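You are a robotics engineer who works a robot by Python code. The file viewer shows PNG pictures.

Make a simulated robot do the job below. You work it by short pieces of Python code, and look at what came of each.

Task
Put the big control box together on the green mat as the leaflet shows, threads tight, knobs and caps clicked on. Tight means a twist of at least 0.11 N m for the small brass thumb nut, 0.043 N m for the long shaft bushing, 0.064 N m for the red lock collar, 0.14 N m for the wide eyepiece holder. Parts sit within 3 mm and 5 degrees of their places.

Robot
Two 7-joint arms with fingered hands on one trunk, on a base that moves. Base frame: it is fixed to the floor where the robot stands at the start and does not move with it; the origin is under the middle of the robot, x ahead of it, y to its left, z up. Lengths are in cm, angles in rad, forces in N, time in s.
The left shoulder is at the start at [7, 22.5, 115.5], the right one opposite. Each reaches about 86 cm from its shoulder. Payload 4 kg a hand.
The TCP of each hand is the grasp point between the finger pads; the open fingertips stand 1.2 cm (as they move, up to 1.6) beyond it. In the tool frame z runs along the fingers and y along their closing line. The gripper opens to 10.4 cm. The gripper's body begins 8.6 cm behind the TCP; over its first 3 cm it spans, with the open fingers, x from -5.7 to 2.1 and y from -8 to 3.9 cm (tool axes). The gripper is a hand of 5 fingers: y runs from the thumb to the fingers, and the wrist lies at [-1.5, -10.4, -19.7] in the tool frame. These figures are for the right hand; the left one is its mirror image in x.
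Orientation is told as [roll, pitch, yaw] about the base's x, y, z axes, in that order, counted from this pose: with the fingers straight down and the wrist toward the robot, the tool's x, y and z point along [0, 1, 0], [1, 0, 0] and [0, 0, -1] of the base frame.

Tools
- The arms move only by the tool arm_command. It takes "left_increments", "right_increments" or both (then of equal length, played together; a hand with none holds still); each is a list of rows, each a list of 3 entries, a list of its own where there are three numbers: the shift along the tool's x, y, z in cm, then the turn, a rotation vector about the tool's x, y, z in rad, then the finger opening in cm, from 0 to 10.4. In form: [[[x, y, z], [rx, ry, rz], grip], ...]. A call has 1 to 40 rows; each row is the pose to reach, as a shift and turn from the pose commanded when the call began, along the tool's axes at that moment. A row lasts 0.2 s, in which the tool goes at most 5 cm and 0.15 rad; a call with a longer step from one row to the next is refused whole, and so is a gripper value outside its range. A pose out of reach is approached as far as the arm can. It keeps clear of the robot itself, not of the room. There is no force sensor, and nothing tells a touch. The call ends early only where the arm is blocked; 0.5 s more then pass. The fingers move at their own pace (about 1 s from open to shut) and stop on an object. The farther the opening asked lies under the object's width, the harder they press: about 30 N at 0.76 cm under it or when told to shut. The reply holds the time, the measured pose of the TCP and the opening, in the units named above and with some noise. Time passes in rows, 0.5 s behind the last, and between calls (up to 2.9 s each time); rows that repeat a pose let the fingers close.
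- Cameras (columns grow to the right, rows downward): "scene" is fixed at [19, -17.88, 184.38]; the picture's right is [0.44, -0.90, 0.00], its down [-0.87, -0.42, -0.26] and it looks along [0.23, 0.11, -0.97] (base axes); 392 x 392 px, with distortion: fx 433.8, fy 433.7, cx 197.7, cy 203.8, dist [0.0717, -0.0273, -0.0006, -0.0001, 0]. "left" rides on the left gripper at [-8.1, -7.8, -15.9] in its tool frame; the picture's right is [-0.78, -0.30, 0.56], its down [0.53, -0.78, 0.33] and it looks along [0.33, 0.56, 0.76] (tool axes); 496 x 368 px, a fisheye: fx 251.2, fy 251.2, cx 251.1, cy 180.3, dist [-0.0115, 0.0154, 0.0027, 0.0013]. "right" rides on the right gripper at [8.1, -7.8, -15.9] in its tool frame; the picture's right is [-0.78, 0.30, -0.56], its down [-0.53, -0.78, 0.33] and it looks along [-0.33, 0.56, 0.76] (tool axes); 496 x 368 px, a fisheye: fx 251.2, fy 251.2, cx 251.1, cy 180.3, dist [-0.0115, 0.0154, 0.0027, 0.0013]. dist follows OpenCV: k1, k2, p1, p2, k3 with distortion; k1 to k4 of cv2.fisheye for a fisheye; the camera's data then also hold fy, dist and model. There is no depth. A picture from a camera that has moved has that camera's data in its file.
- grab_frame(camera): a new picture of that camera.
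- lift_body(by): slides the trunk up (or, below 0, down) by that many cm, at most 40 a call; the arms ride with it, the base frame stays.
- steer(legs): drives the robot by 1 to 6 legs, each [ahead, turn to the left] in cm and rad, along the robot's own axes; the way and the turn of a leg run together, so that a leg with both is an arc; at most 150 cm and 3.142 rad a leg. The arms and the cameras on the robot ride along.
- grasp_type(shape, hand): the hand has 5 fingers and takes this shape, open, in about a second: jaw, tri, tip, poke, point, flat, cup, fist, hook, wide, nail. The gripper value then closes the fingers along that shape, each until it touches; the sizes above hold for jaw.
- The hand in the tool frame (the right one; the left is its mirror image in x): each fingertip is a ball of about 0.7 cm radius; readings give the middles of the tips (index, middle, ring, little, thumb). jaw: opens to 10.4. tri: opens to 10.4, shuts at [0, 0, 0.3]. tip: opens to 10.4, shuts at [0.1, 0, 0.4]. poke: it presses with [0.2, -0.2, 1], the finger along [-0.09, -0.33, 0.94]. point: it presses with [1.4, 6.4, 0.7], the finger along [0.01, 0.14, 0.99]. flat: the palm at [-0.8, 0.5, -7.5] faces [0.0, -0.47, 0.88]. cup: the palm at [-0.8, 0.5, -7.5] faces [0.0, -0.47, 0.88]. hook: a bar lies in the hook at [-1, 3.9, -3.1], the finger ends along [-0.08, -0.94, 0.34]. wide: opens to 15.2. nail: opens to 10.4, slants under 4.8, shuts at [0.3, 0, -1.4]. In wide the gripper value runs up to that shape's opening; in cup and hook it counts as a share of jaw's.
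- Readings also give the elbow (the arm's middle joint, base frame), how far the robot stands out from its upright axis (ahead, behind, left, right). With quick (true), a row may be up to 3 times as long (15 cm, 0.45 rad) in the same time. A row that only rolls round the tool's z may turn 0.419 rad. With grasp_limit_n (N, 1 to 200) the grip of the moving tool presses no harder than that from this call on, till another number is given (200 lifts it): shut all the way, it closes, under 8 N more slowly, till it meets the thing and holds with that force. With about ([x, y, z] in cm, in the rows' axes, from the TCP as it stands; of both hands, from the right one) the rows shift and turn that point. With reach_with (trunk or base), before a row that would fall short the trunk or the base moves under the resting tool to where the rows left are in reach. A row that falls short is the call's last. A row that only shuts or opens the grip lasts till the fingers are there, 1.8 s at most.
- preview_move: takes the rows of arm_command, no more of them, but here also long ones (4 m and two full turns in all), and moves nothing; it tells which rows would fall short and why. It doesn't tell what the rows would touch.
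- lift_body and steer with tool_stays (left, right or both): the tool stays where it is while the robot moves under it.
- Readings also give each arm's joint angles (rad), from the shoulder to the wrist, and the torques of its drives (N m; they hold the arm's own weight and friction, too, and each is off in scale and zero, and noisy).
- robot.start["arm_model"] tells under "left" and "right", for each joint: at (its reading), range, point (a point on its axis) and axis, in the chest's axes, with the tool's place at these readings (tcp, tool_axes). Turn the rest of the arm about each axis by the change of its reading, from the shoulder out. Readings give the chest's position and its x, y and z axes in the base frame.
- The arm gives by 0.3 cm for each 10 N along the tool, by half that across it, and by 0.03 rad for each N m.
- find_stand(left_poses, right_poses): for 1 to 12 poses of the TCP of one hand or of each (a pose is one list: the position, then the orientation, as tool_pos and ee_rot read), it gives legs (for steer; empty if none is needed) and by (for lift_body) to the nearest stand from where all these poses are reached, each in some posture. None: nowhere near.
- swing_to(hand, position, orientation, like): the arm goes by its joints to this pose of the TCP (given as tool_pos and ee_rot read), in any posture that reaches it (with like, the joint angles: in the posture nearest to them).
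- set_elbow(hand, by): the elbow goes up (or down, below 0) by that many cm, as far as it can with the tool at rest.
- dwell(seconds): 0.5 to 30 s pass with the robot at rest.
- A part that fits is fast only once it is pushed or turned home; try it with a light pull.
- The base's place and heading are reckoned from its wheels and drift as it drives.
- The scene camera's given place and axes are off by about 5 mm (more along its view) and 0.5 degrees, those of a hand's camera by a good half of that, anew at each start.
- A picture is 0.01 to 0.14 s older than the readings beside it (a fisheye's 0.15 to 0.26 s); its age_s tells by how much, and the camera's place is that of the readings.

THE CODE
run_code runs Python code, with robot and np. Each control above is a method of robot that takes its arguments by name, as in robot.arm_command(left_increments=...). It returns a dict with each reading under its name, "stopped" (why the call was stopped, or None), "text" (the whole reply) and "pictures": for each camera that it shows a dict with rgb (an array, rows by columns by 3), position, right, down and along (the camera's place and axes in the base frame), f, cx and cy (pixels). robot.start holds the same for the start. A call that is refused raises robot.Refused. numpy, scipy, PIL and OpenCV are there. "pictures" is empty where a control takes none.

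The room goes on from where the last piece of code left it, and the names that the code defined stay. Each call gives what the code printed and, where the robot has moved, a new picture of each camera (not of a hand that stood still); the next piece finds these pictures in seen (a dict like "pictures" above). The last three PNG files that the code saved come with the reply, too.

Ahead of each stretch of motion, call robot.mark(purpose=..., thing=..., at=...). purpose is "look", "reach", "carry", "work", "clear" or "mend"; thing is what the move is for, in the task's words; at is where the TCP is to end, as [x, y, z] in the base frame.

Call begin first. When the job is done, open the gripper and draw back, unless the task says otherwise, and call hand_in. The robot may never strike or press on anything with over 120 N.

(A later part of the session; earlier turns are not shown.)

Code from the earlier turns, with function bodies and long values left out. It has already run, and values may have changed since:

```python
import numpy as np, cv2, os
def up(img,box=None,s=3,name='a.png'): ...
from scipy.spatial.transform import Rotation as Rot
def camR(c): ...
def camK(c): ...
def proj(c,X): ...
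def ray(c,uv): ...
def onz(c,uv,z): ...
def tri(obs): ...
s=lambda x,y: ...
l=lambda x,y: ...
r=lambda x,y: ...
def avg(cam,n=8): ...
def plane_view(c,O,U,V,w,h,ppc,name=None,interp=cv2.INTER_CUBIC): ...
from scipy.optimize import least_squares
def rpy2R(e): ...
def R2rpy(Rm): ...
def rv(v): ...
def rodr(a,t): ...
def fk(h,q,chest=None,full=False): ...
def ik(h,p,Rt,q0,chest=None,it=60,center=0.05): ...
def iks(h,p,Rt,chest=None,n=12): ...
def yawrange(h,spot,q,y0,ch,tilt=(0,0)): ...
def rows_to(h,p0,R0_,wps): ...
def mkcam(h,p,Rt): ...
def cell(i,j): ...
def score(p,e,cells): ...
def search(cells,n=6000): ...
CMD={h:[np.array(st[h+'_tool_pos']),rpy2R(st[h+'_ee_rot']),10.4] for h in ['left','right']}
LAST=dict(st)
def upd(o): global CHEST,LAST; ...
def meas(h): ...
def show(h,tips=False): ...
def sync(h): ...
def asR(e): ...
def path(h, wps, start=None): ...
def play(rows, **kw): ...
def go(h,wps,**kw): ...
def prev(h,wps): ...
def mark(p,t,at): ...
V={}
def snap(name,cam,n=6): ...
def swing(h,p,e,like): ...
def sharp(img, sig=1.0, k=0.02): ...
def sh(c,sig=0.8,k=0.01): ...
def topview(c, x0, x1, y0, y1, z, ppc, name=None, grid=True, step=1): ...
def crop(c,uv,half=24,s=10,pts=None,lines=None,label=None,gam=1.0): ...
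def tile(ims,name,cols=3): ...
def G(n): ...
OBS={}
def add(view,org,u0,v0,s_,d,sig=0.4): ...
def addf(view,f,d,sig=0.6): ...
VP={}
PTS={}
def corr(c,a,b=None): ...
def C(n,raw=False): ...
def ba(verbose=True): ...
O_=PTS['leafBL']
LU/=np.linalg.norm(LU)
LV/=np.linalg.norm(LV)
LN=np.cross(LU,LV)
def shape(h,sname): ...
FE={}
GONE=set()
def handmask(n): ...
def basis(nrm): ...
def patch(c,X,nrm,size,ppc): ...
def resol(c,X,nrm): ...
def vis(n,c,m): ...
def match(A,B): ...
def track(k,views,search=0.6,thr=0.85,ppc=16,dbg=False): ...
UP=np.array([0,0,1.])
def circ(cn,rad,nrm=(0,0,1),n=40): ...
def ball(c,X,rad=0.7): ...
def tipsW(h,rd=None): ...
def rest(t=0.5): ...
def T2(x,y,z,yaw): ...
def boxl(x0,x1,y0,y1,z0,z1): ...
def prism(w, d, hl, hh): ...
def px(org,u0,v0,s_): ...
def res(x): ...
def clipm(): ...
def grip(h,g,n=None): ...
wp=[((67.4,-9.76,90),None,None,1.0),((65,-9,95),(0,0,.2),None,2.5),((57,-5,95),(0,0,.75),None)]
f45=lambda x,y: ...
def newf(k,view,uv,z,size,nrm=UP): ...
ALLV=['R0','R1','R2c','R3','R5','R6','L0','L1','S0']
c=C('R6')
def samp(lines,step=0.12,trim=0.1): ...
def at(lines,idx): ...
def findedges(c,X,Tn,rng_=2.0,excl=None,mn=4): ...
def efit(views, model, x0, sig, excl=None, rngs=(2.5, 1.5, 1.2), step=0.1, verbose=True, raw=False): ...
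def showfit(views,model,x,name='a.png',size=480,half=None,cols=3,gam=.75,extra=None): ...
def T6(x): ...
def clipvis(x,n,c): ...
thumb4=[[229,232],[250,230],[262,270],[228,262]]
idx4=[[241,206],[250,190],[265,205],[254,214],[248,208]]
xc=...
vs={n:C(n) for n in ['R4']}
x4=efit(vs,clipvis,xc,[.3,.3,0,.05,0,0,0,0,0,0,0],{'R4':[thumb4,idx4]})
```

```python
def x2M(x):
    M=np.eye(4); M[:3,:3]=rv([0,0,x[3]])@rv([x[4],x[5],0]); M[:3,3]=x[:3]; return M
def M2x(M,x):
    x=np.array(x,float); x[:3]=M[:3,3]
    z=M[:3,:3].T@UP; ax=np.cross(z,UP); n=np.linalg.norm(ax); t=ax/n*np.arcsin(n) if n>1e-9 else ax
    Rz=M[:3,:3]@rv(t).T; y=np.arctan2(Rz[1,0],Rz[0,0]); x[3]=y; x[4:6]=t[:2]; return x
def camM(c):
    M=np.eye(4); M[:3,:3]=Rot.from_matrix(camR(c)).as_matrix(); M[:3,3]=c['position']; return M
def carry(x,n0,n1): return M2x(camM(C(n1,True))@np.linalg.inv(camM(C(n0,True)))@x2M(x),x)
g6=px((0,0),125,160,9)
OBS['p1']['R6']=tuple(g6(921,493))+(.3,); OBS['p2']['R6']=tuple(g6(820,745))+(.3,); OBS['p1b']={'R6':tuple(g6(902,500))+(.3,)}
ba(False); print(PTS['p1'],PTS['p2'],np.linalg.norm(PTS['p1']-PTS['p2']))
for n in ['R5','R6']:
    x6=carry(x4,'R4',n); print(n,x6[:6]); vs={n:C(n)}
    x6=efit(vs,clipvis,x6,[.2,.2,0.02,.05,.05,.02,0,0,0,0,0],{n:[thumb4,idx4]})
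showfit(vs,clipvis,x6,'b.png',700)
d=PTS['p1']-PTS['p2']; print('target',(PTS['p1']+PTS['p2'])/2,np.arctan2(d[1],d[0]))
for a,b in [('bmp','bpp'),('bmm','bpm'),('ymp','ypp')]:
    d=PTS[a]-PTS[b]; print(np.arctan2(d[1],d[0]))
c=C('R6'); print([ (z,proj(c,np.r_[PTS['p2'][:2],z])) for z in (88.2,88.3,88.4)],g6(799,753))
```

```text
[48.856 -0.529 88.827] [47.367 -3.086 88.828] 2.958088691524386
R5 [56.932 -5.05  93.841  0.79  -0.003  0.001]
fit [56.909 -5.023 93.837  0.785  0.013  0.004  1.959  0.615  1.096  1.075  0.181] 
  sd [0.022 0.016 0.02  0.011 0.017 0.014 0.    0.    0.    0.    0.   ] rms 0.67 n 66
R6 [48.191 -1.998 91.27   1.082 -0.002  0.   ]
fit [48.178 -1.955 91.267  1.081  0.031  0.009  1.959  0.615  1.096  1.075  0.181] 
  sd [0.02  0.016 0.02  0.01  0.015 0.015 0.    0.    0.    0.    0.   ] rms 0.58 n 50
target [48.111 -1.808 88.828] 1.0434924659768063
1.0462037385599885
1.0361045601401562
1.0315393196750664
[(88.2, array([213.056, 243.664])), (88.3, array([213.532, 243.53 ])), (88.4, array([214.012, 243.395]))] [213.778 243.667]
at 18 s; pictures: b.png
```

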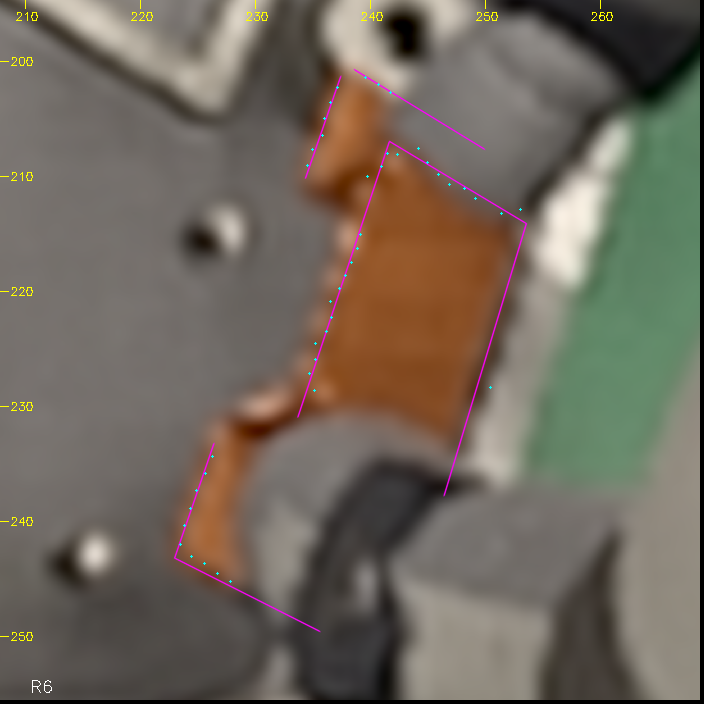

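```python
def aim(h,xo,pos,yaw=None,level=False):
    # commanded pose that takes the held thing from xo to pos/yaw
    Rd=rv([0,0,0 if yaw is None else (yaw-xo[3]+np.pi)%(2*np.pi)-np.pi])
    if level: Rd=Rd@rv([0,0,xo[3]])@x2M(xo)[:3,:3].T
    return np.array(pos)+Rd@(CMD[h][0]-np.array(xo[:3])),Rd@CMD[h][1]
def look(n,h='right',N=16,dw=True):
    if dw: rest()
    snap(n,h,N); return n
def loc(n,skip=(),search=.5,ks=None):
    for it in range(2):
        for k in (ks or FE):
            if k not in GONE and k not in skip: track(k,[n],search=search)
        ba(False)
    ks=[k for k in OBS if n in OBS[k]]; print(n,'feats',len(ks),'view corr',VP[n][:3],VP[n][3:]*1000,'rms',np.sqrt(np.mean([(proj(C(n,True),PTS[k])-OBS[k][n][:2])**2 for k in ks])).round(2))
pc=(PTS['p1']+PTS['p2'])/2
p,Rm=aim('right',x6,[pc[0],pc[1],89.1],1.042)
go('right',[(p,Rm,None,0.8)]); look('R7'); loc('R7')
x7=carry(x6,'R6','R7'); print(x7[:6]); vs={'R7':C('R7')}
x7=efit(vs,clipvis,x7,[.2,.2,0.02,.05,.03,.02,0,0,0,0,0],{'R7':[thumb4,idx4]})
print('target',(PTS['p1']+PTS['p2'])/2)
showfit(vs,clipvis,x7,'b.png',900,half=40,extra=[(circ(PTS[k],.13),1) for k in ['p1','p2']]+[(circ(T6(x7)([a,0,0]),.2),2) for a in (-1.48,1.48)])
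```

```text
right t 19.0 pos [48.13 -1.75 90.26] rpy [0.003, 0.002, 1.01] gap 1.89 | err [-0.007 -0.047 -0.073] [ 0  4 -1] q [ 1.281  0.639 -1.41   1.962  1.152 -1.028  0.335] chest [  0.04   0.   115.81] 
R7 feats 14 view corr [0.027 0.012 0.013] [-0.891 -0.456  0.465] rms 0.07
[48.049 -1.808 89.064  1.045  0.031  0.011]
fit [48.055 -1.813 89.064  1.039 -0.035  0.007  1.959  0.615  1.096  1.075  0.181] 
  sd [0.021 0.017 0.02  0.01  0.016 0.015 0.    0.    0.    0.    0.   ] rms 0.77 n 66
target [48.096 -1.813 88.817]
at 20 s; pictures: scene, right, b.png
```

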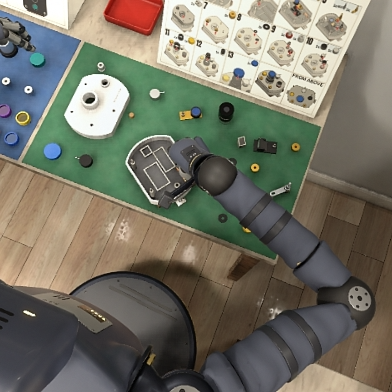

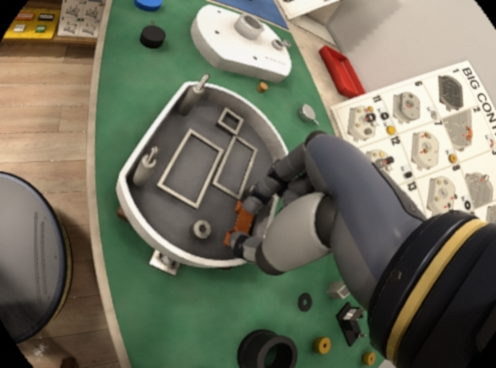

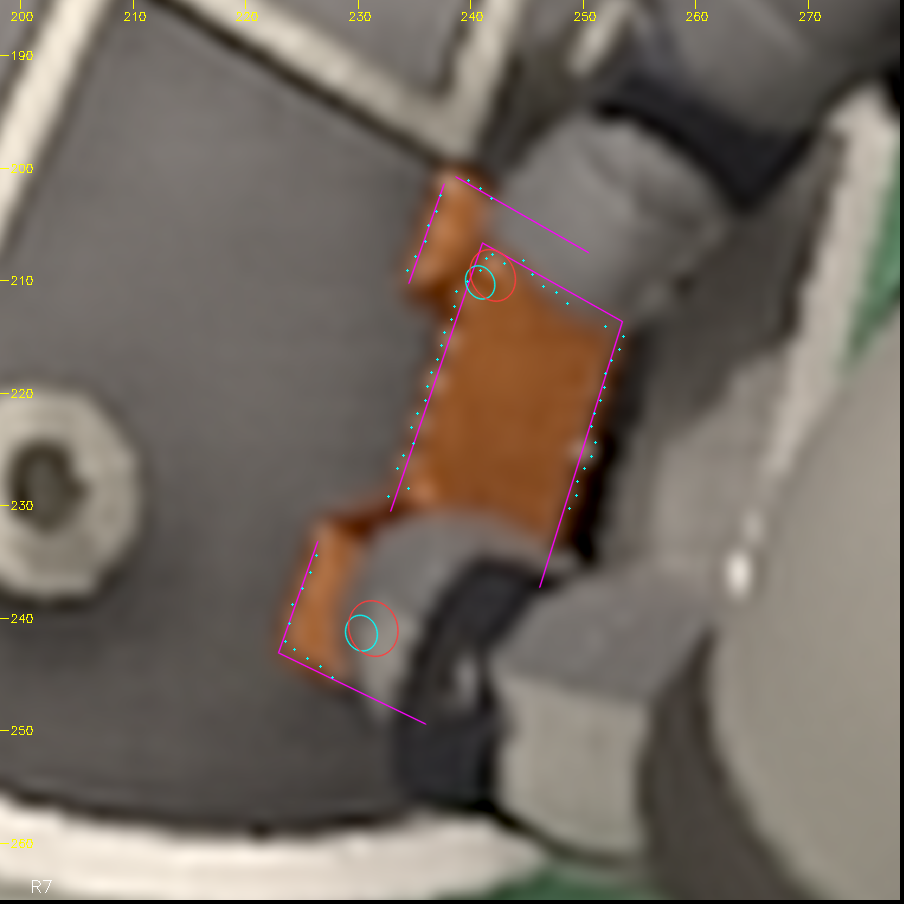

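```python
p,Rm=aim('right',x7,[48.096,-1.813,88.47],1.042)
go('right',[(p,Rm,None,0.25)]); look('R8'); show('right',True); loc('R8')
x8=carry(x7,'R7','R8'); print(x8[:6]); vs={'R8':C('R8')}
x8=efit(vs,clipvis,x8,[.02,.02,0.3,.02,.03,.03,0,0,0,0,0],{'R8':[thumb4,idx4]})
tile([crop(C(n),(243,225),36,10,gam=.7,label=n) for n in ['R7','R8']],'a.png')
print(LAST['right_joint torques'],V['R7']['read']['right_joint torques'])
```

```text
right t 20.3 pos [48.2  -1.69 89.77] rpy [-0.001, 0.001, 1.008] gap 1.89 | err [0.023 0.013 0.031] [-1  0 -6] q [ 1.274  0.639 -1.414  1.958  1.143 -1.021  0.333] chest [ -0.01   0.   115.82] 
right t 20.8 pos [48.21 -1.69 89.77] rpy [0.0, -0.001, 1.012] gap 1.89 | err [0.033 0.013 0.031] [ 1 -1 -2] q [ 1.274  0.639 -1.414  1.957  1.143 -1.021  0.333] chest [ -0.01   0.   115.81] 
   tips [[0.1, 1.39, 0.38], [-0.68, -0.21, -5.94], [-2.4, -0.47, -6.53], [-3.74, -0.61, -7.11], [0.02, -1.64, 0.28]]
R8 feats 14 view corr [ 0.033 -0.01  -0.023] [0.236 0.903 0.157] rms 0.05
[48.131 -1.797 88.681  1.038 -0.035  0.006]
fit [48.133 -1.81  88.632  1.037 -0.013  0.003  1.959  0.615  1.096  1.075  0.181] 
  sd [0.019 0.012 0.036 0.01  0.015 0.017 0.    0.    0.    0.    0.   ] rms 0.6 n 63
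[14.25, 0.39, 6.48, 1.71, -0.19, 0.51, -0.04] [15.98, 0.99, 8.02, 1.98, -0.2, 0.72, -0.03]
at 21 s; pictures: scene, right, a.png
```

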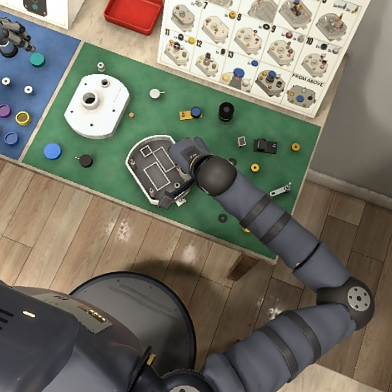

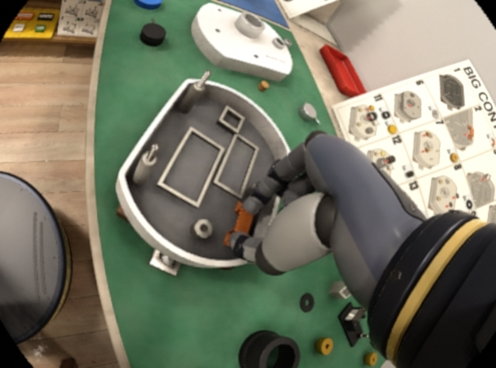

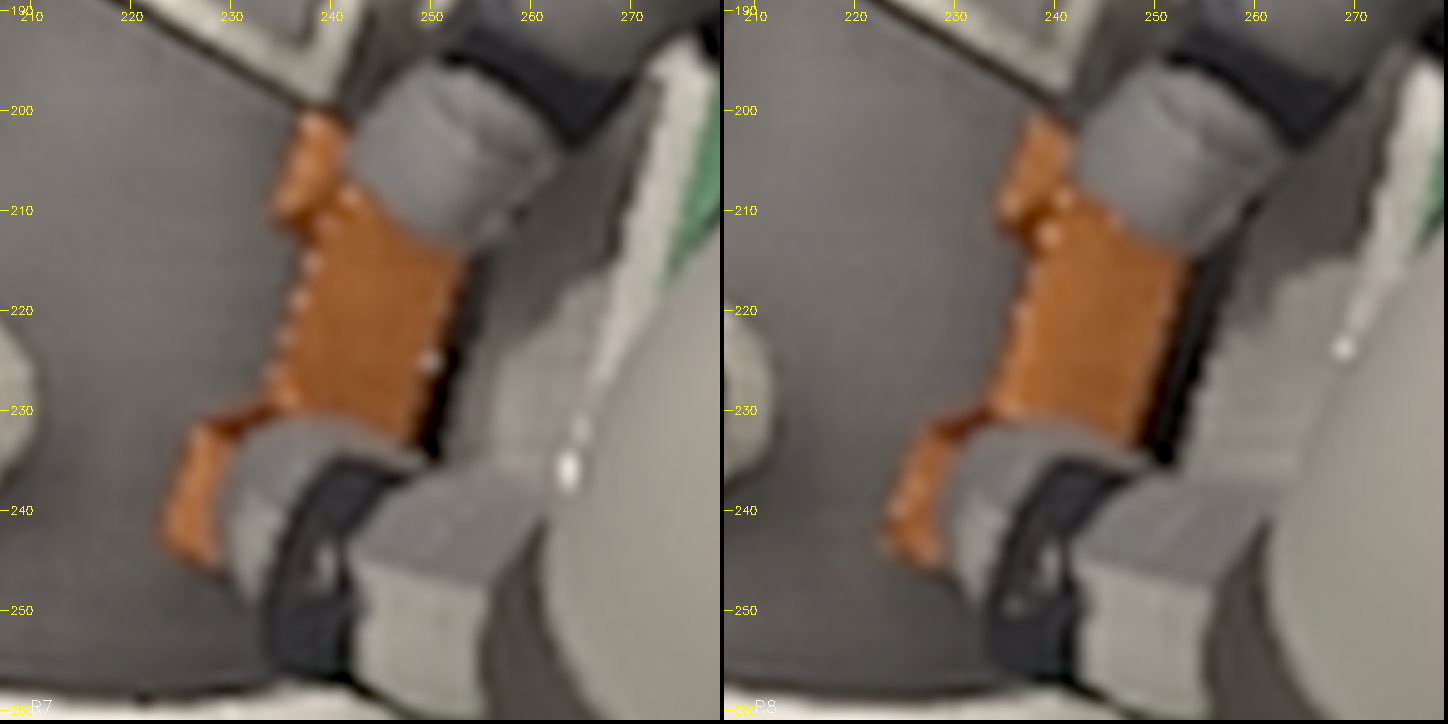

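```python
mark('clear','orange bridge',CMD['right'][0]+[0,0,2])
p=CMD['right'][0].copy()
go('right',[(p,None,2.8),(p,None,2.8),(p+[0,0,.5],None,2.8,.25),(p+[0,0,2.2],None,2.8,1)]); look('R9'); loc('R9')
vs={'R9':C('R9')}
x9=xc.copy(); x9[:4]=[48.096,-1.813,88.35,1.042]
showfit(vs,clipvis,x9,'b.png',800,half=32,extra=[(circ(PTS[k],.13),1) for k in ['p1','p2']])
tile([crop(C('R9'),proj(C('R9'),x9[:3]+[0,0,.5]),32,12,gam=.7)],'a.png')
```

```text
right t 23.1 pos [48.16 -1.71 91.94] rpy [0.0, 0.0, 1.012] gap 2.85 | err [-0.017 -0.007  0.001] [ 0  0 -2] q [ 1.33   0.641 -1.408  1.97   1.196 -1.045  0.344] chest [ -0.08  -0.16 115.62] 
R9 feats 15 view corr [ 0.009 -0.001 -0.015] [ 0.162  0.813 -0.57 ] rms 0.04
at 24 s; pictures: scene, right, b.png, a.png
```

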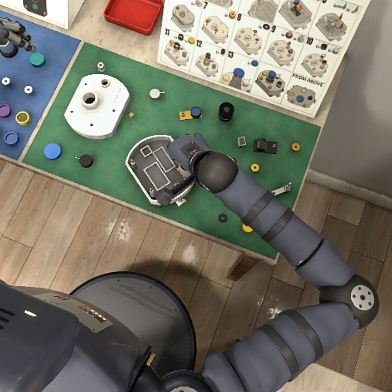

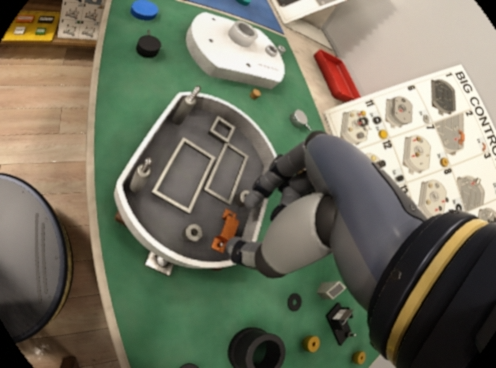

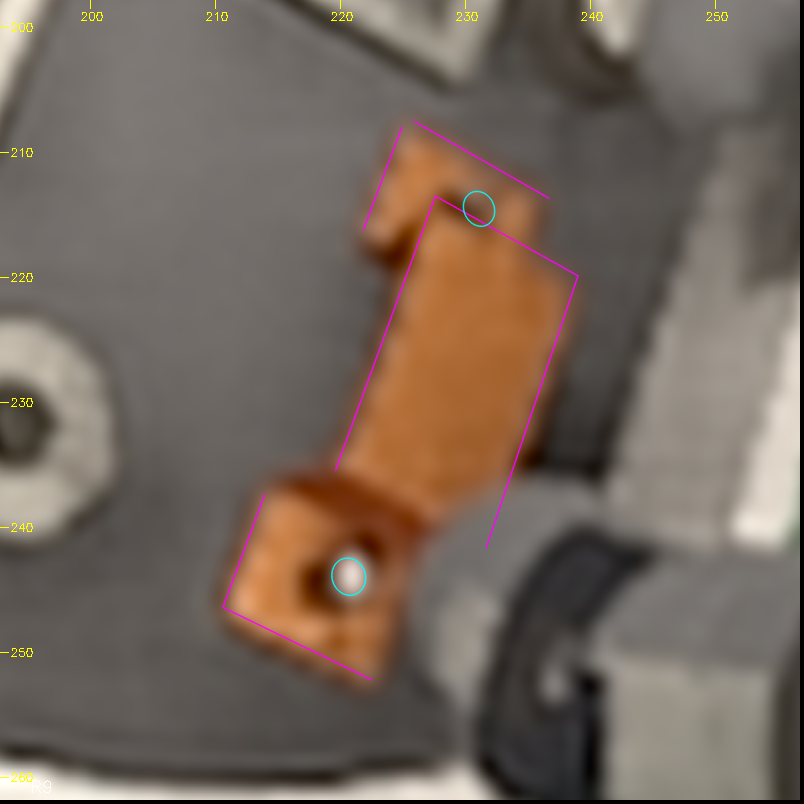

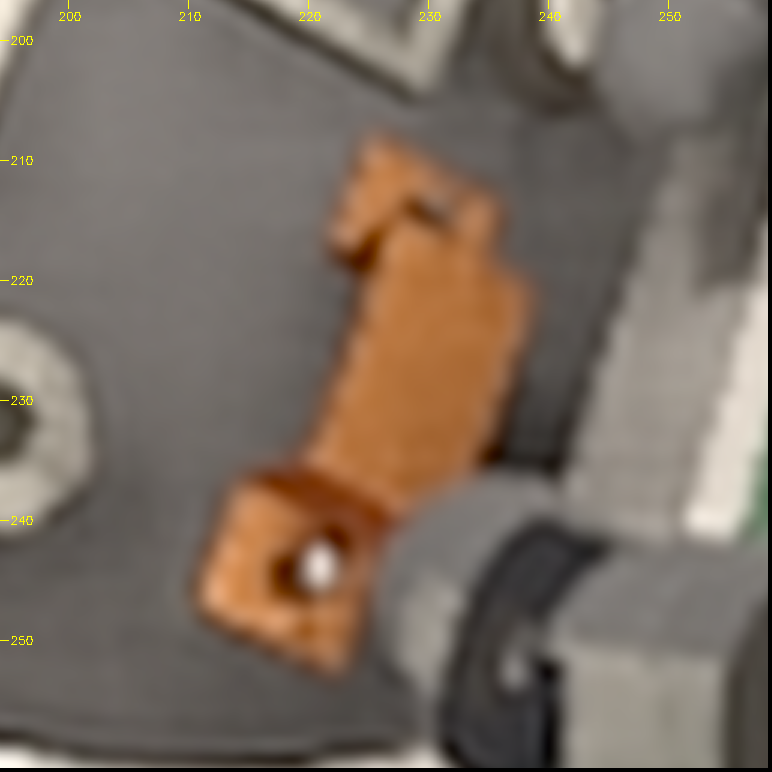

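```python
thumb9=[[222,240],[236,233],[262,240],[262,275],[222,262]]
x9=efit(vs,clipvis,x9,[.03,.03,.3,.03,0.03,0.03,0,0,0,0,0],{'R9':[thumb9]})
p=CMD['right'][0].copy()
mark('work','orange bridge',[p[0],p[1],90.05])
go('right',[(p,None,0.1),(p,None,0.1),([p[0],p[1],90.9],None,0.1,.5)],grasp_limit_n=15); show('right',True); print(LAST['right_joint torques'])
go('right',[([p[0],p[1],90.05],None,None,.25)]); show('right',True); print(LAST['right_joint torques'])
snap('R10','right',8)
mark('clear','orange bridge',p)
go('right',[([p[0],p[1],92.2],None,2.8,.8)]); look('R11'); loc('R11')
vs={'R11':C('R11')}
x11=efit(vs,clipvis,x9,[.03,.03,.3,.03,0.03,0.03,0,0,0,0,0],{'R11':[thumb9]})
tile([crop(C(n),(235,228),34,8,gam=.7,label=n) for n in ['R9','R10','R11']],'a.png')
```

```text
fit [48.124 -1.861 88.283  1.042  0.005  0.006  1.959  0.615  1.096  1.075  0.181] 
  sd [0.026 0.013 0.05  0.009 0.013 0.014 0.    0.    0.    0.    0.   ] rms 0.52 n 78
right t 26.1 pos [48.29 -1.59 90.89] rpy [0.0, 0.0, 1.012] gap 0.0 | err [ 0.113  0.113 -0.01 ] [ 0  0 -2] q [ 1.311  0.639 -1.417  1.963  1.175 -1.031  0.34 ] chest [ -0.08  -0.17 115.63] 
right t 26.1 pos [48.29 -1.59 90.89] rpy [0.0, 0.0, 1.012] gap 0.0 | err [ 0.113  0.113 -0.01 ] [ 0  0 -2] q [ 1.311  0.639 -1.417  1.963  1.175 -1.031  0.34 ] chest [ -0.08  -0.17 115.63] 
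   tips [[0.23, 0.43, 0.46], [-0.92, -0.37, -5.56], [-2.47, -0.67, -6.34], [-3.55, -0.56, -6.91], [-0.21, -0.45, 0.25]]
[15.69, 0.27, 8.0, 2.08, -0.23, 0.73, 0.03]
right t 27.1 pos [48.21 -1.57 90.67] rpy [-0.001, -0.006, 1.011] gap 0.0 | err [0.033 0.133 0.62 ] [ 5 -4 -3] q [ 1.3    0.641 -1.419  1.962  1.162 -1.021  0.339] chest [ -0.09  -0.07 115.56] 
right t 27.1 pos [48.21 -1.57 90.67] rpy [-0.001, -0.006, 1.011] gap 0.0 | err [0.033 0.133 0.62 ] [ 5 -4 -3] q [ 1.3    0.641 -1.419  1.962  1.162 -1.021  0.339] chest [ -0.09  -0.07 115.56] 
   tips [[0.23, 0.43, 0.46], [-0.81, -0.13, -5.85], [-2.53, -0.37, -6.53], [-3.72, -0.62, -7.08], [-0.21, -0.45, 0.25]]
[11.43, 1.63, 4.6, 0.74, -0.19, -0.02, -0.15]
right t 28.2 pos [48.12 -1.76 92.13] rpy [0.0, 0.002, 1.011] gap 2.47 | err [-0.057 -0.057 -0.07 ] [-2  1 -3] q [ 1.328  0.641 -1.4    1.97   1.199 -1.054  0.34 ] chest [  0.07  -0.01 115.6 ] 
R11 feats 15 view corr [0.016 0.073 0.044] [-0.334  1.613 -1.878] rms 0.08
fit [48.133 -1.887 88.221  1.039  0.     0.014  1.959  0.615  1.096  1.075  0.181] 
  sd [0.026 0.013 0.05  0.009 0.014 0.015 0.    0.    0.    0.    0.   ] rms 0.45 n 75
at 29 s; pictures: scene, a.png
```

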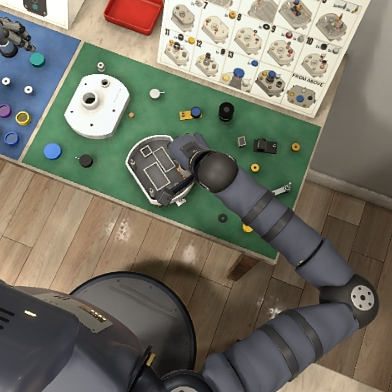

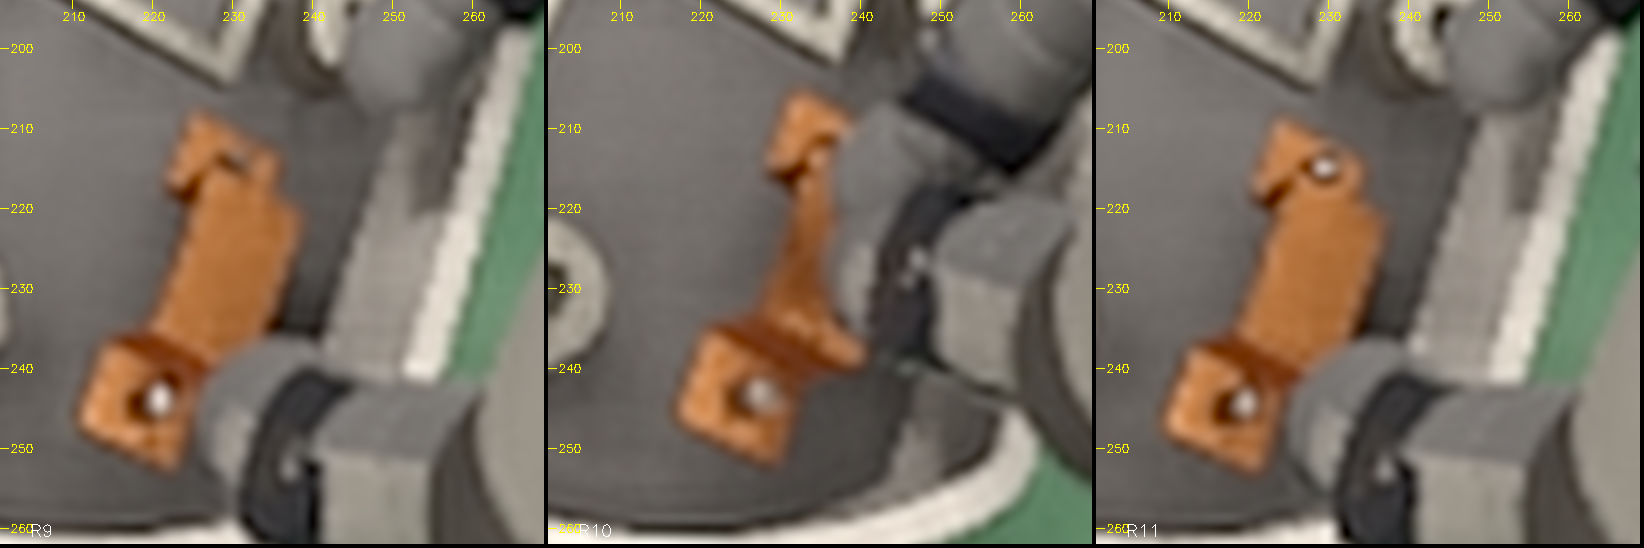

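```python
GONE|={'p1','p2'}
def rect(x0,x1,y0,y1,z): return [np.array(e) for e in [[(x0,y0,z),(x1,y0,z)],[(x1,y0,z),(x1,y1,z)],[(x1,y1,z),(x0,y1,z)],[(x0,y1,z),(x0,y0,z)]]]
def framem(x,n,c):
    T=T6(x); a,b,w=x[6:9]; return [T(e) for e in rect(-a,a,-b,b,0)+rect(-a-w,a+w,-b-w,b+w,0)]
BY=1.042-np.pi
vs={n:C(n) for n in ['R5','R6','R9','R11']}
FR={}
for k,cn,a,b in [('q',(PTS['qmp']+PTS['qpm'])/2,.87,.87),('y',(PTS['ymp']+PTS['ypm'])/2,2.7,1.15),('b',(PTS['bmp']+PTS['bpm'])/2,2.85,1.55)]:
    FR[k]=efit(vs,framem,list(cn)+[BY,0,0,a,b,.25],[.2,.2,.2,.03,0,0,.15,.15,.05],rngs=(1.2,1.,1.),step=.2)
    showfit(vs,framem,FR[k],'f%s.png'%k,size=380,cols=4)
tile([crop(C(n),proj(C(n),X),26,7,label=n) for X in [(45,9.5,91.5),(41,2.4,91.5)] for n in ['R5','R6','R8','L1']],'a.png',4)
```

```text
fit [49.185  8.394 88.841 -2.094  0.     0.     0.836  0.822  0.317] 
  sd [0.013 0.016 0.024 0.006 0.    0.    0.007 0.006 0.007] rms 0.4 n 279
fit [49.292  3.818 88.518 -2.098  0.     0.     2.727  1.14   0.307] 
  sd [0.007 0.007 0.013 0.001 0.    0.    0.005 0.003 0.004] rms 0.35 n 630
fit [44.886  3.364 88.587 -2.1    0.     0.     2.821  1.534  0.313] 
  sd [0.004 0.006 0.012 0.001 0.    0.    0.004 0.003 0.003] rms 0.28 n 711
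at 29 s; pictures: fy.png, fb.png, a.png
```

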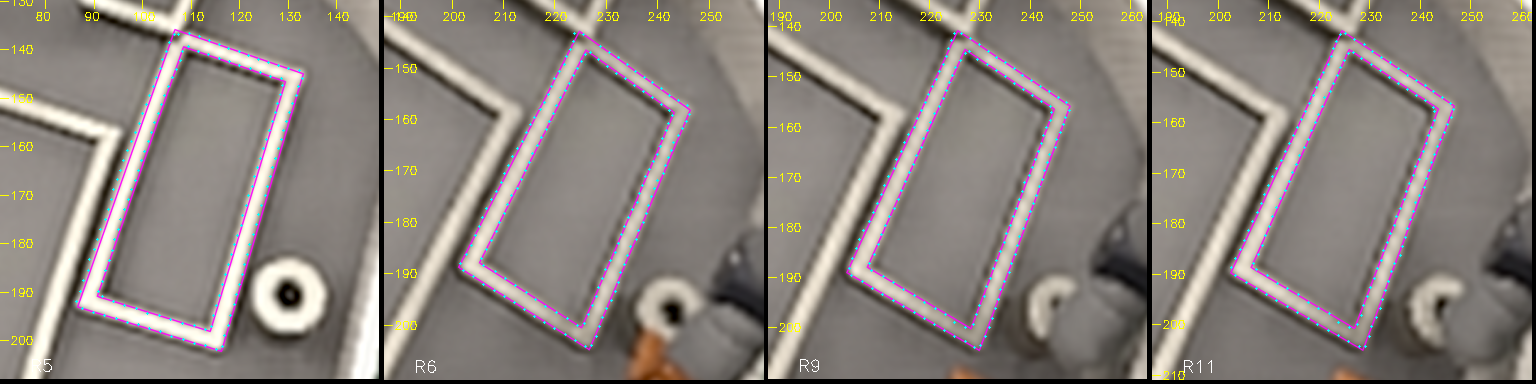

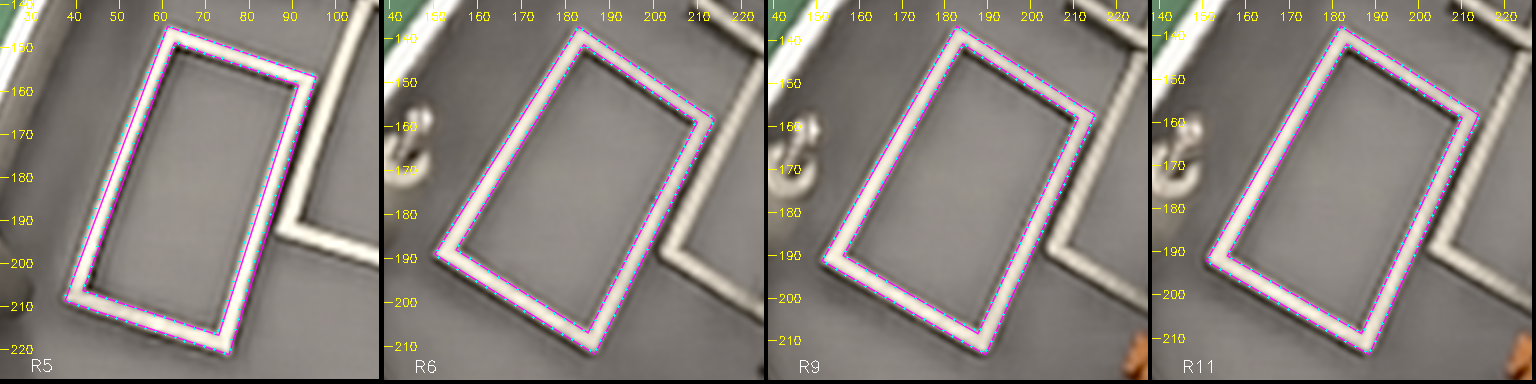

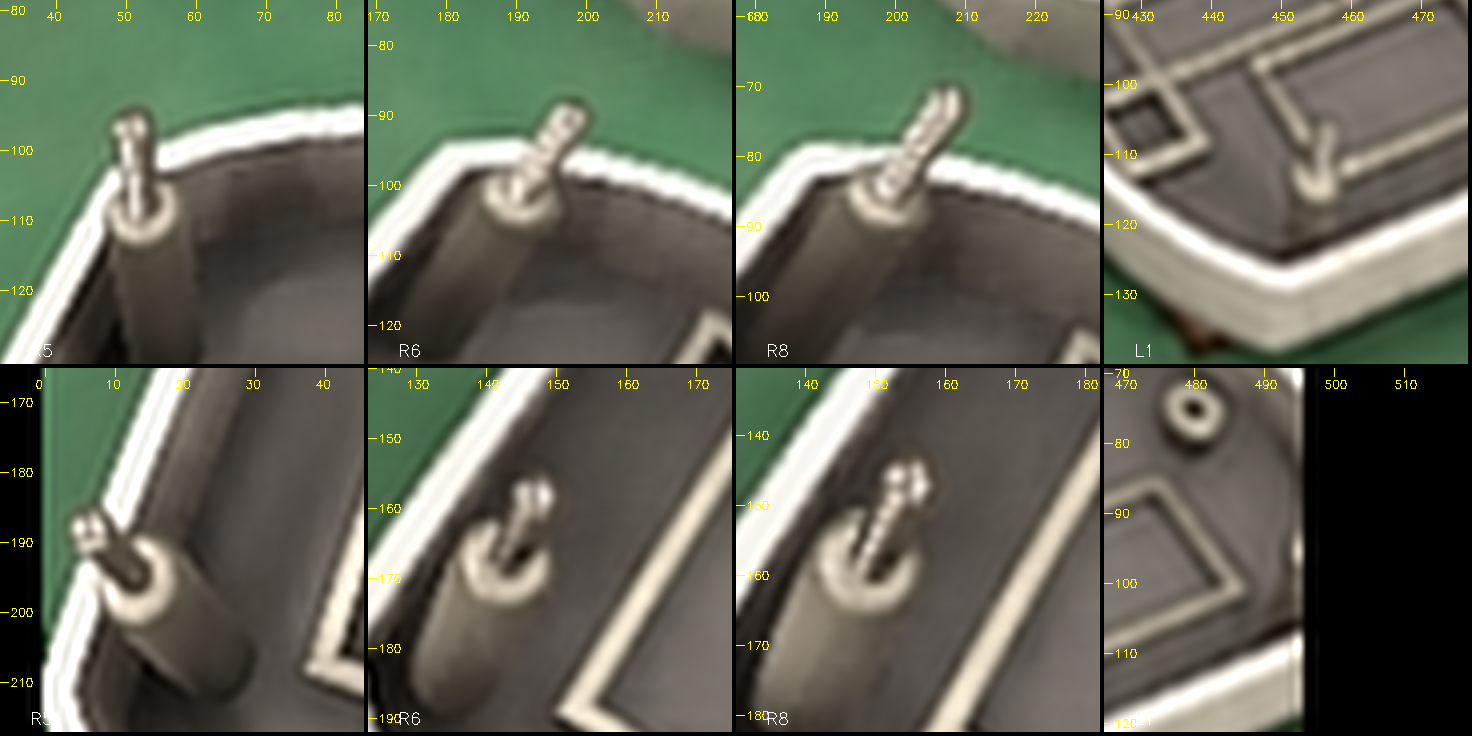

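```python
def cpx(n,X,half,s_,org): 
    uv=proj(C(n,True),np.array(X,float)); return px(org,uv[0]-half,uv[1]-half,s_)
for i,(k,X) in enumerate([('S1',(45,9.5,91.5)),('S2',(41,2.4,91.5))]):
    for j,n in enumerate(['R5','R6','R8','L1']):
        f=cpx(n,X,26,7,(368*j,368*i))
        d={('S1','R5'):((132,125),(143,212)),('S1','R6'):((569,119),(520,195)),('S1','R8'):((948,102),(888,196)),('S1','L1'):((1327,130),(1315,183)),
           ('S2','R5'):((89,528),(134,577)),('S2','R6'):((534,495),(505,563)),('S2','R8'):((909,480),(868,568))}.get((k,n))
        if d:
            OBS.setdefault('st'+k,{})[n]=tuple(f(*d[0]))+(.4,); OBS.setdefault('sh'+k,{})[n]=tuple(f(*d[1]))+(.4,)
ba()
for k in ['stS1','shS1','stS2','shS2','sW','sB']: print(k,PTS[k])
def polyvis(verts,faces,cpos):
    E={}
    for fc in faces:
        v=verts[list(fc)]; nrm=np.cross(v[1]-v[0],v[2]-v[1]); cen=v.mean(0)
        if nrm@(cen-verts.mean(0))<0: nrm=-nrm
        if nrm@(cpos-cen)/np.linalg.norm(nrm)/np.linalg.norm(cpos-cen)>0.03:
            for a,b in zip(fc,fc[1:]+fc[:1]): E[tuple(sorted((a,b)))]=1
    return sorted(E)
HEXF=[(0,1,2,3),(4,5,6,7),(0,1,5,4),(1,2,6,5),(2,3,7,6),(3,0,4,7)]
VISC={}
def prismvis(x,n,c):
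    _,t,b=prism(x[6],x[6],x[7],x[8]); v=T6(x)(np.vstack([t,b]))
    if ('prism',n) not in VISC: VISC['prism',n]=polyvis(v,HEXF,c['position'])
    return [v[list(e)] for e in VISC['prism',n]]
ZM=86.23
vs={n:C(n) for n in ['R2c','R3','R6','R9','R11']}
xp=efit(vs,prismvis,[61.76,-10.73,ZM,3.86,0,0,1.62,1.62,2.86],[.2,.2,.1,.05,0,0,.1,.2,.2],rngs=(1.5,1.2,1.))
showfit(vs,prismvis,xp,size=400)
prev('right',[((50,-3,95),(0,0,.7),2.8),((61.8,-10.8,93),(0,0,-.85),2.8),((61.8,-10.8,88.2),None,2.8),((61.8,-10.8,95),None,2.8),((49.2,8.4,95),(0,0,-.53),2.8),((49.2,8.4,90.3),(0,0,-.53),2.8)])
```

```text
scene [ 0.405  0.061 -0.282] [  1.571  13.706 -10.324] +- [0.248 0.264 0.176] [2.615 2.363 1.695]
right [ 0.071  0.333 -0.411] [ 0.835 -3.031  3.592] +- [0.074 0.07  0.102] [1.524 1.221 1.556]
left [-0.362  0.021 -0.147] [ 1.114  1.261 -0.827] +- [0.111 0.099 0.113] [1.939 2.109 2.011]
rms {'L1': 0.35, 'R0': 0.21, 'R1': 0.13, 'R11': 0.08, 'R2': 0.12, 'R2c': 0.04, 'R3': 0.03, 'R5': 0.17, 'R6': 0.09, 'R7': 0.06, 'R8': 0.11, 'R9': 0.04, 'S0': 0.12, 'S1': 0.24} n 66
stS1 [44.476  9.071 93.306]
shS1 [44.512  9.107 91.561]
stS2 [40.45   2.165 93.316]
shS2 [40.461  2.118 91.714]
sW [50.392  0.961 89.364]
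sB [44.768 -2.009 89.365]
fit [ 61.736 -10.737  86.256   3.866   0.      0.      1.653   1.515   2.951] 
  sd [0.004 0.004 0.014 0.003 0.    0.    0.005 0.016 0.017] rms 0.46 n 721
preview right every row is in reach
at 29 s; pictures: scene, a.png
```

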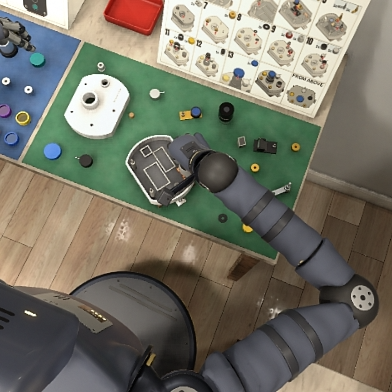

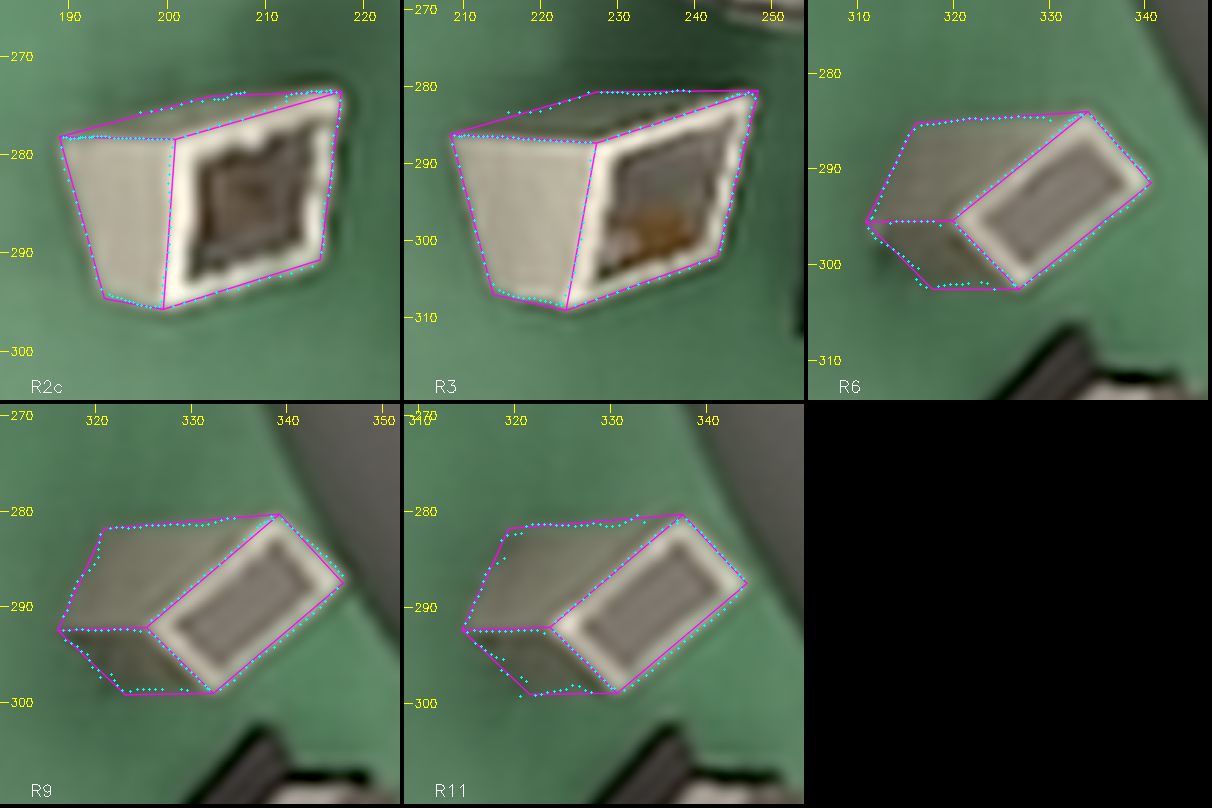

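```python
yw=xp[3]-np.pi*1.5
pg=np.array([xp[0]-0.08*np.cos(xp[3]),xp[1]-0.08*np.sin(xp[3]),88.2])
mark('reach','prism',pg)
go('right',[((49.5,-2.6,94.5),(0,0,.85),2.8),((pg[0],pg[1],93),(0,0,yw),2.8),((pg[0],pg[1],90.5),None,2.8,2),(pg,None,2.8,1)]); look('R12')
GONE|={'n1'}; loc('R12')
c=C('R12'); vs={'R12':c}
efit.pts={}; showfit(vs,prismvis,xp,size=800,half=45,extra=[(ball(c,t),1) for t in tipsW('right')[[0,4]]])
```

```text
right t 33.3 pos [ 61.74 -10.73  88.06] rpy [-0.002, -0.001, -0.847] gap 2.86 | err [-0.056 -0.046 -0.14 ] [-2  1 -1] q [ 1.309  0.309 -1.424  1.433  0.7   -1.82   1.861] chest [  0.04   0.07 115.38] 
R12 feats 4 view corr [0.014 0.066 0.014] [-2.54   0.748  0.283] rms 0.09
at 34 s; pictures: scene, right, a.png
```

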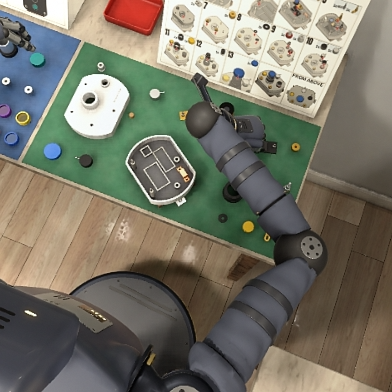

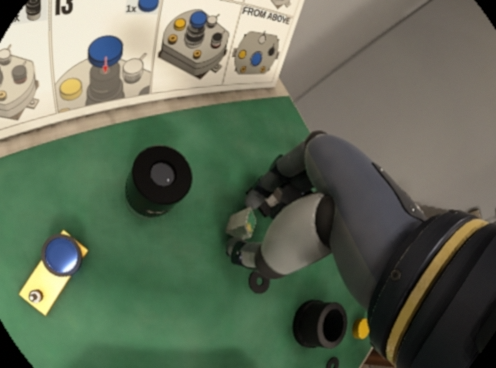

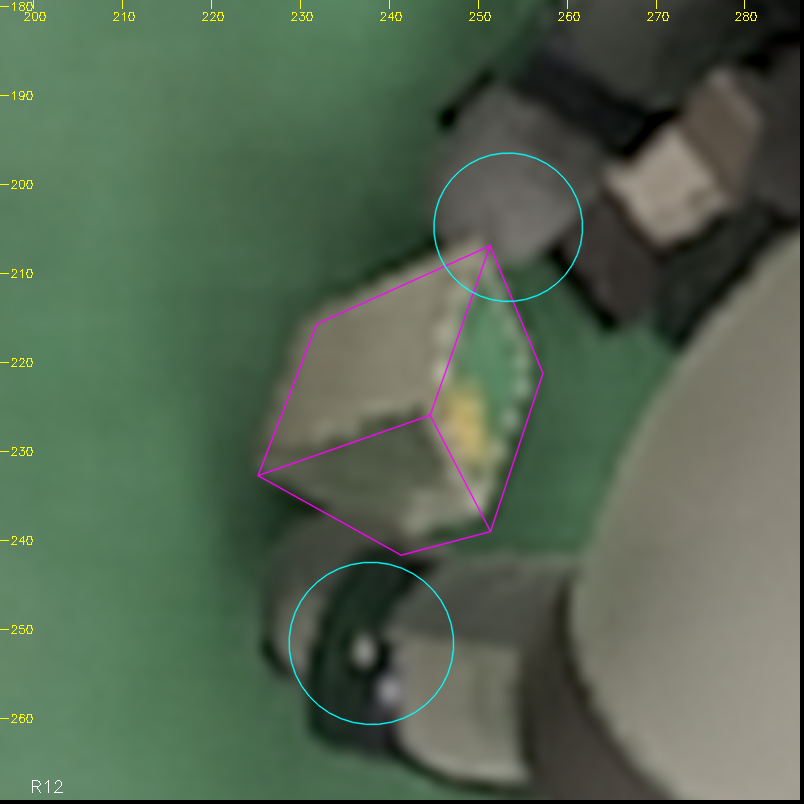

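```python
grip('right',0,8); look('R13'); show('right',True)
f3=lambda x,y:((x+.5)/3-.5,(y+.5)/3-.5)
newf('blue','R2c',f3(273,543),88.3,2.9); newf('lens','R2c',f3(540,585),91.2,2.2); newf('yc1','R2c',f3(148,587),86.5,1.3); newf('yc2','R2c',f3(152,516),86.5,1.0)
for k in ['blue','lens','yc1','yc2']:
    for it in range(3):
        track(k,['R2c','R3','R4','R5','R12','R13','L0','L1','R0'],search=.9 if it==0 else .5,thr=.8)
        if len(OBS[k])>1: PTS[k]=tri([(C(v,True),np.array(o[:2])) for v,o in OBS[k].items()])[0]
    print(k,PTS[k],list(OBS[k]))
for i,a in enumerate(np.arange(3,41,4.2)):
    for j,b in enumerate(np.arange(3,12,4.2)):
        X=O_+LU*a+LV*b; k='lf%d_%d'%(i,j)
        if k not in FE and vis('R2c',C('R2c',True),patch(C('R2c',True),X,LN,4,4)[1]): PTS[k]=X; FE[k]=(LN,4,'R2c')
for it in range(2):
    for k in FE:
        if k not in GONE: track(k,['R1','R2c','R3','R4','R5','R12','R13','R0'] if k[:2]=='lf' else ['R4','R12','R13'],search=.5,thr=.85)
    ba(it==1)
for v in VP: print(v,len([k for k in OBS if v in OBS[k]]),VP[v][:3],VP[v][3:]*1000)
c=C('R13'); vs={'R12':C('R12'),'R13':c}
showfit(vs,prismvis,xp,size=700,half=36)
```

```text
right t 35.3 pos [ 61.72 -10.75  88.05] rpy [-0.003, -0.001, -0.847] gap 1.3 | err [-0.076 -0.066 -0.15 ] [-3  2 -1] q [ 1.309  0.309 -1.424  1.433  0.7   -1.822  1.859] chest [  0.02   0.06 115.37] 
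   tips [[0.11, 1.26, 0.33], [-0.84, -0.3, -5.2], [-2.49, -0.66, -5.98], [-3.55, -0.71, -6.61], [0.04, -1.38, 0.29]]
right t 35.8 pos [ 61.72 -10.74  88.05] rpy [-0.003, -0.001, -0.847] gap 1.3 | err [-0.076 -0.056 -0.15 ] [-3  2 -1] q [ 1.309  0.309 -1.424  1.433  0.7   -1.822  1.859] chest [  0.02   0.06 115.37] 
   tips [[0.11, 1.26, 0.33], [-0.72, -0.3, -5.62], [-2.46, -0.59, -6.33], [-3.58, -0.73, -6.89], [0.04, -1.38, 0.29]]
blue [64.51   2.925 86.535] ['R2c', 'R3', 'R4', 'L0']
lens [66.464 -4.384 91.154] ['R2c', 'R3', 'R4', 'R12', 'R13', 'L0', 'L1', 'R0']
yc1 [61.092  5.253 86.389] ['R2c', 'R3', 'R4', 'R5', 'R12', 'R13', 'L0', 'R0']
yc2 [62.764  6.275 87.241] ['R2c', 'R3', 'R4', 'R12', 'R13', 'L0', 'R0']
scene [ 0.402  0.023 -0.183] [ 1.713 14.575 -7.902] +- [0.245 0.261 0.17 ] [2.568 2.328 1.548]
right [ 0.115  0.378 -0.283] [-0.269 -1.667  5.675] +- [0.071 0.056 0.092] [1.329 1.071 1.406]
left [-0.327 -0.109 -0.029] [2.17  1.554 1.166] +- [0.103 0.092 0.107] [1.886 2.02  1.93 ]
rms {'R11': 0.08, 'R12': 0.07, 'R13': 0.07, 'R2': 0.12, 'R2c': 0.06, 'R3': 0.06, 'R4': 0.06, 'R5': 0.16, 'R6': 0.09, 'R7': 0.06, 'R8': 0.11, 'R9': 0.04, 'S0': 0.12, 'S1': 0.24} n 76
L0 54 [ 0.005  0.008 -0.037] [0.453 0.701 0.017]
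L1 33 [-0.014 -0.011  0.036] [-0.106 -0.453  0.169]
R0 55 [-0.006 -0.017 -0.024] [ 0.984 -1.633 -0.841]
R1 29 [-0.031 -0.029 -0.052] [ 1.385 -0.311 -0.405]
R2 27 [-0.008 -0.026  0.051] [ 0.652 -0.876  0.939]
R2c 26 [ 0.011 -0.028  0.083] [-0.313 -1.125  0.531]
R3 17 [ 0.003 -0.038  0.005] [ 0.91  -0.119  0.526]
R5 34 [-0.047  0.027  0.014] [ 0.247 -0.173  1.021]
R6 20 [-0.003 -0.016 -0.067] [-0.28   1.215 -0.402]
R7 14 [0.007 0.012 0.003] [-1.193 -1.037  0.682]
R8 18 [ 0.02  -0.019 -0.04 ] [-0.181  0.574  0.405]
R9 15 [ 0.001 -0.005 -0.032] [-0.009  0.601 -0.367]
R11 15 [0.012 0.084 0.035] [-0.617  1.706 -1.999]
R12 9 [0.032 0.059 0.002] [-1.295  0.413 -0.055]
R13 9 [0.024 0.055 0.007] [-1.28   0.343 -0.095]
R4 17 [-0.011 -0.05   0.006] [0.947 0.156 0.967]
at 36 s; pictures: scene, right, a.png
```

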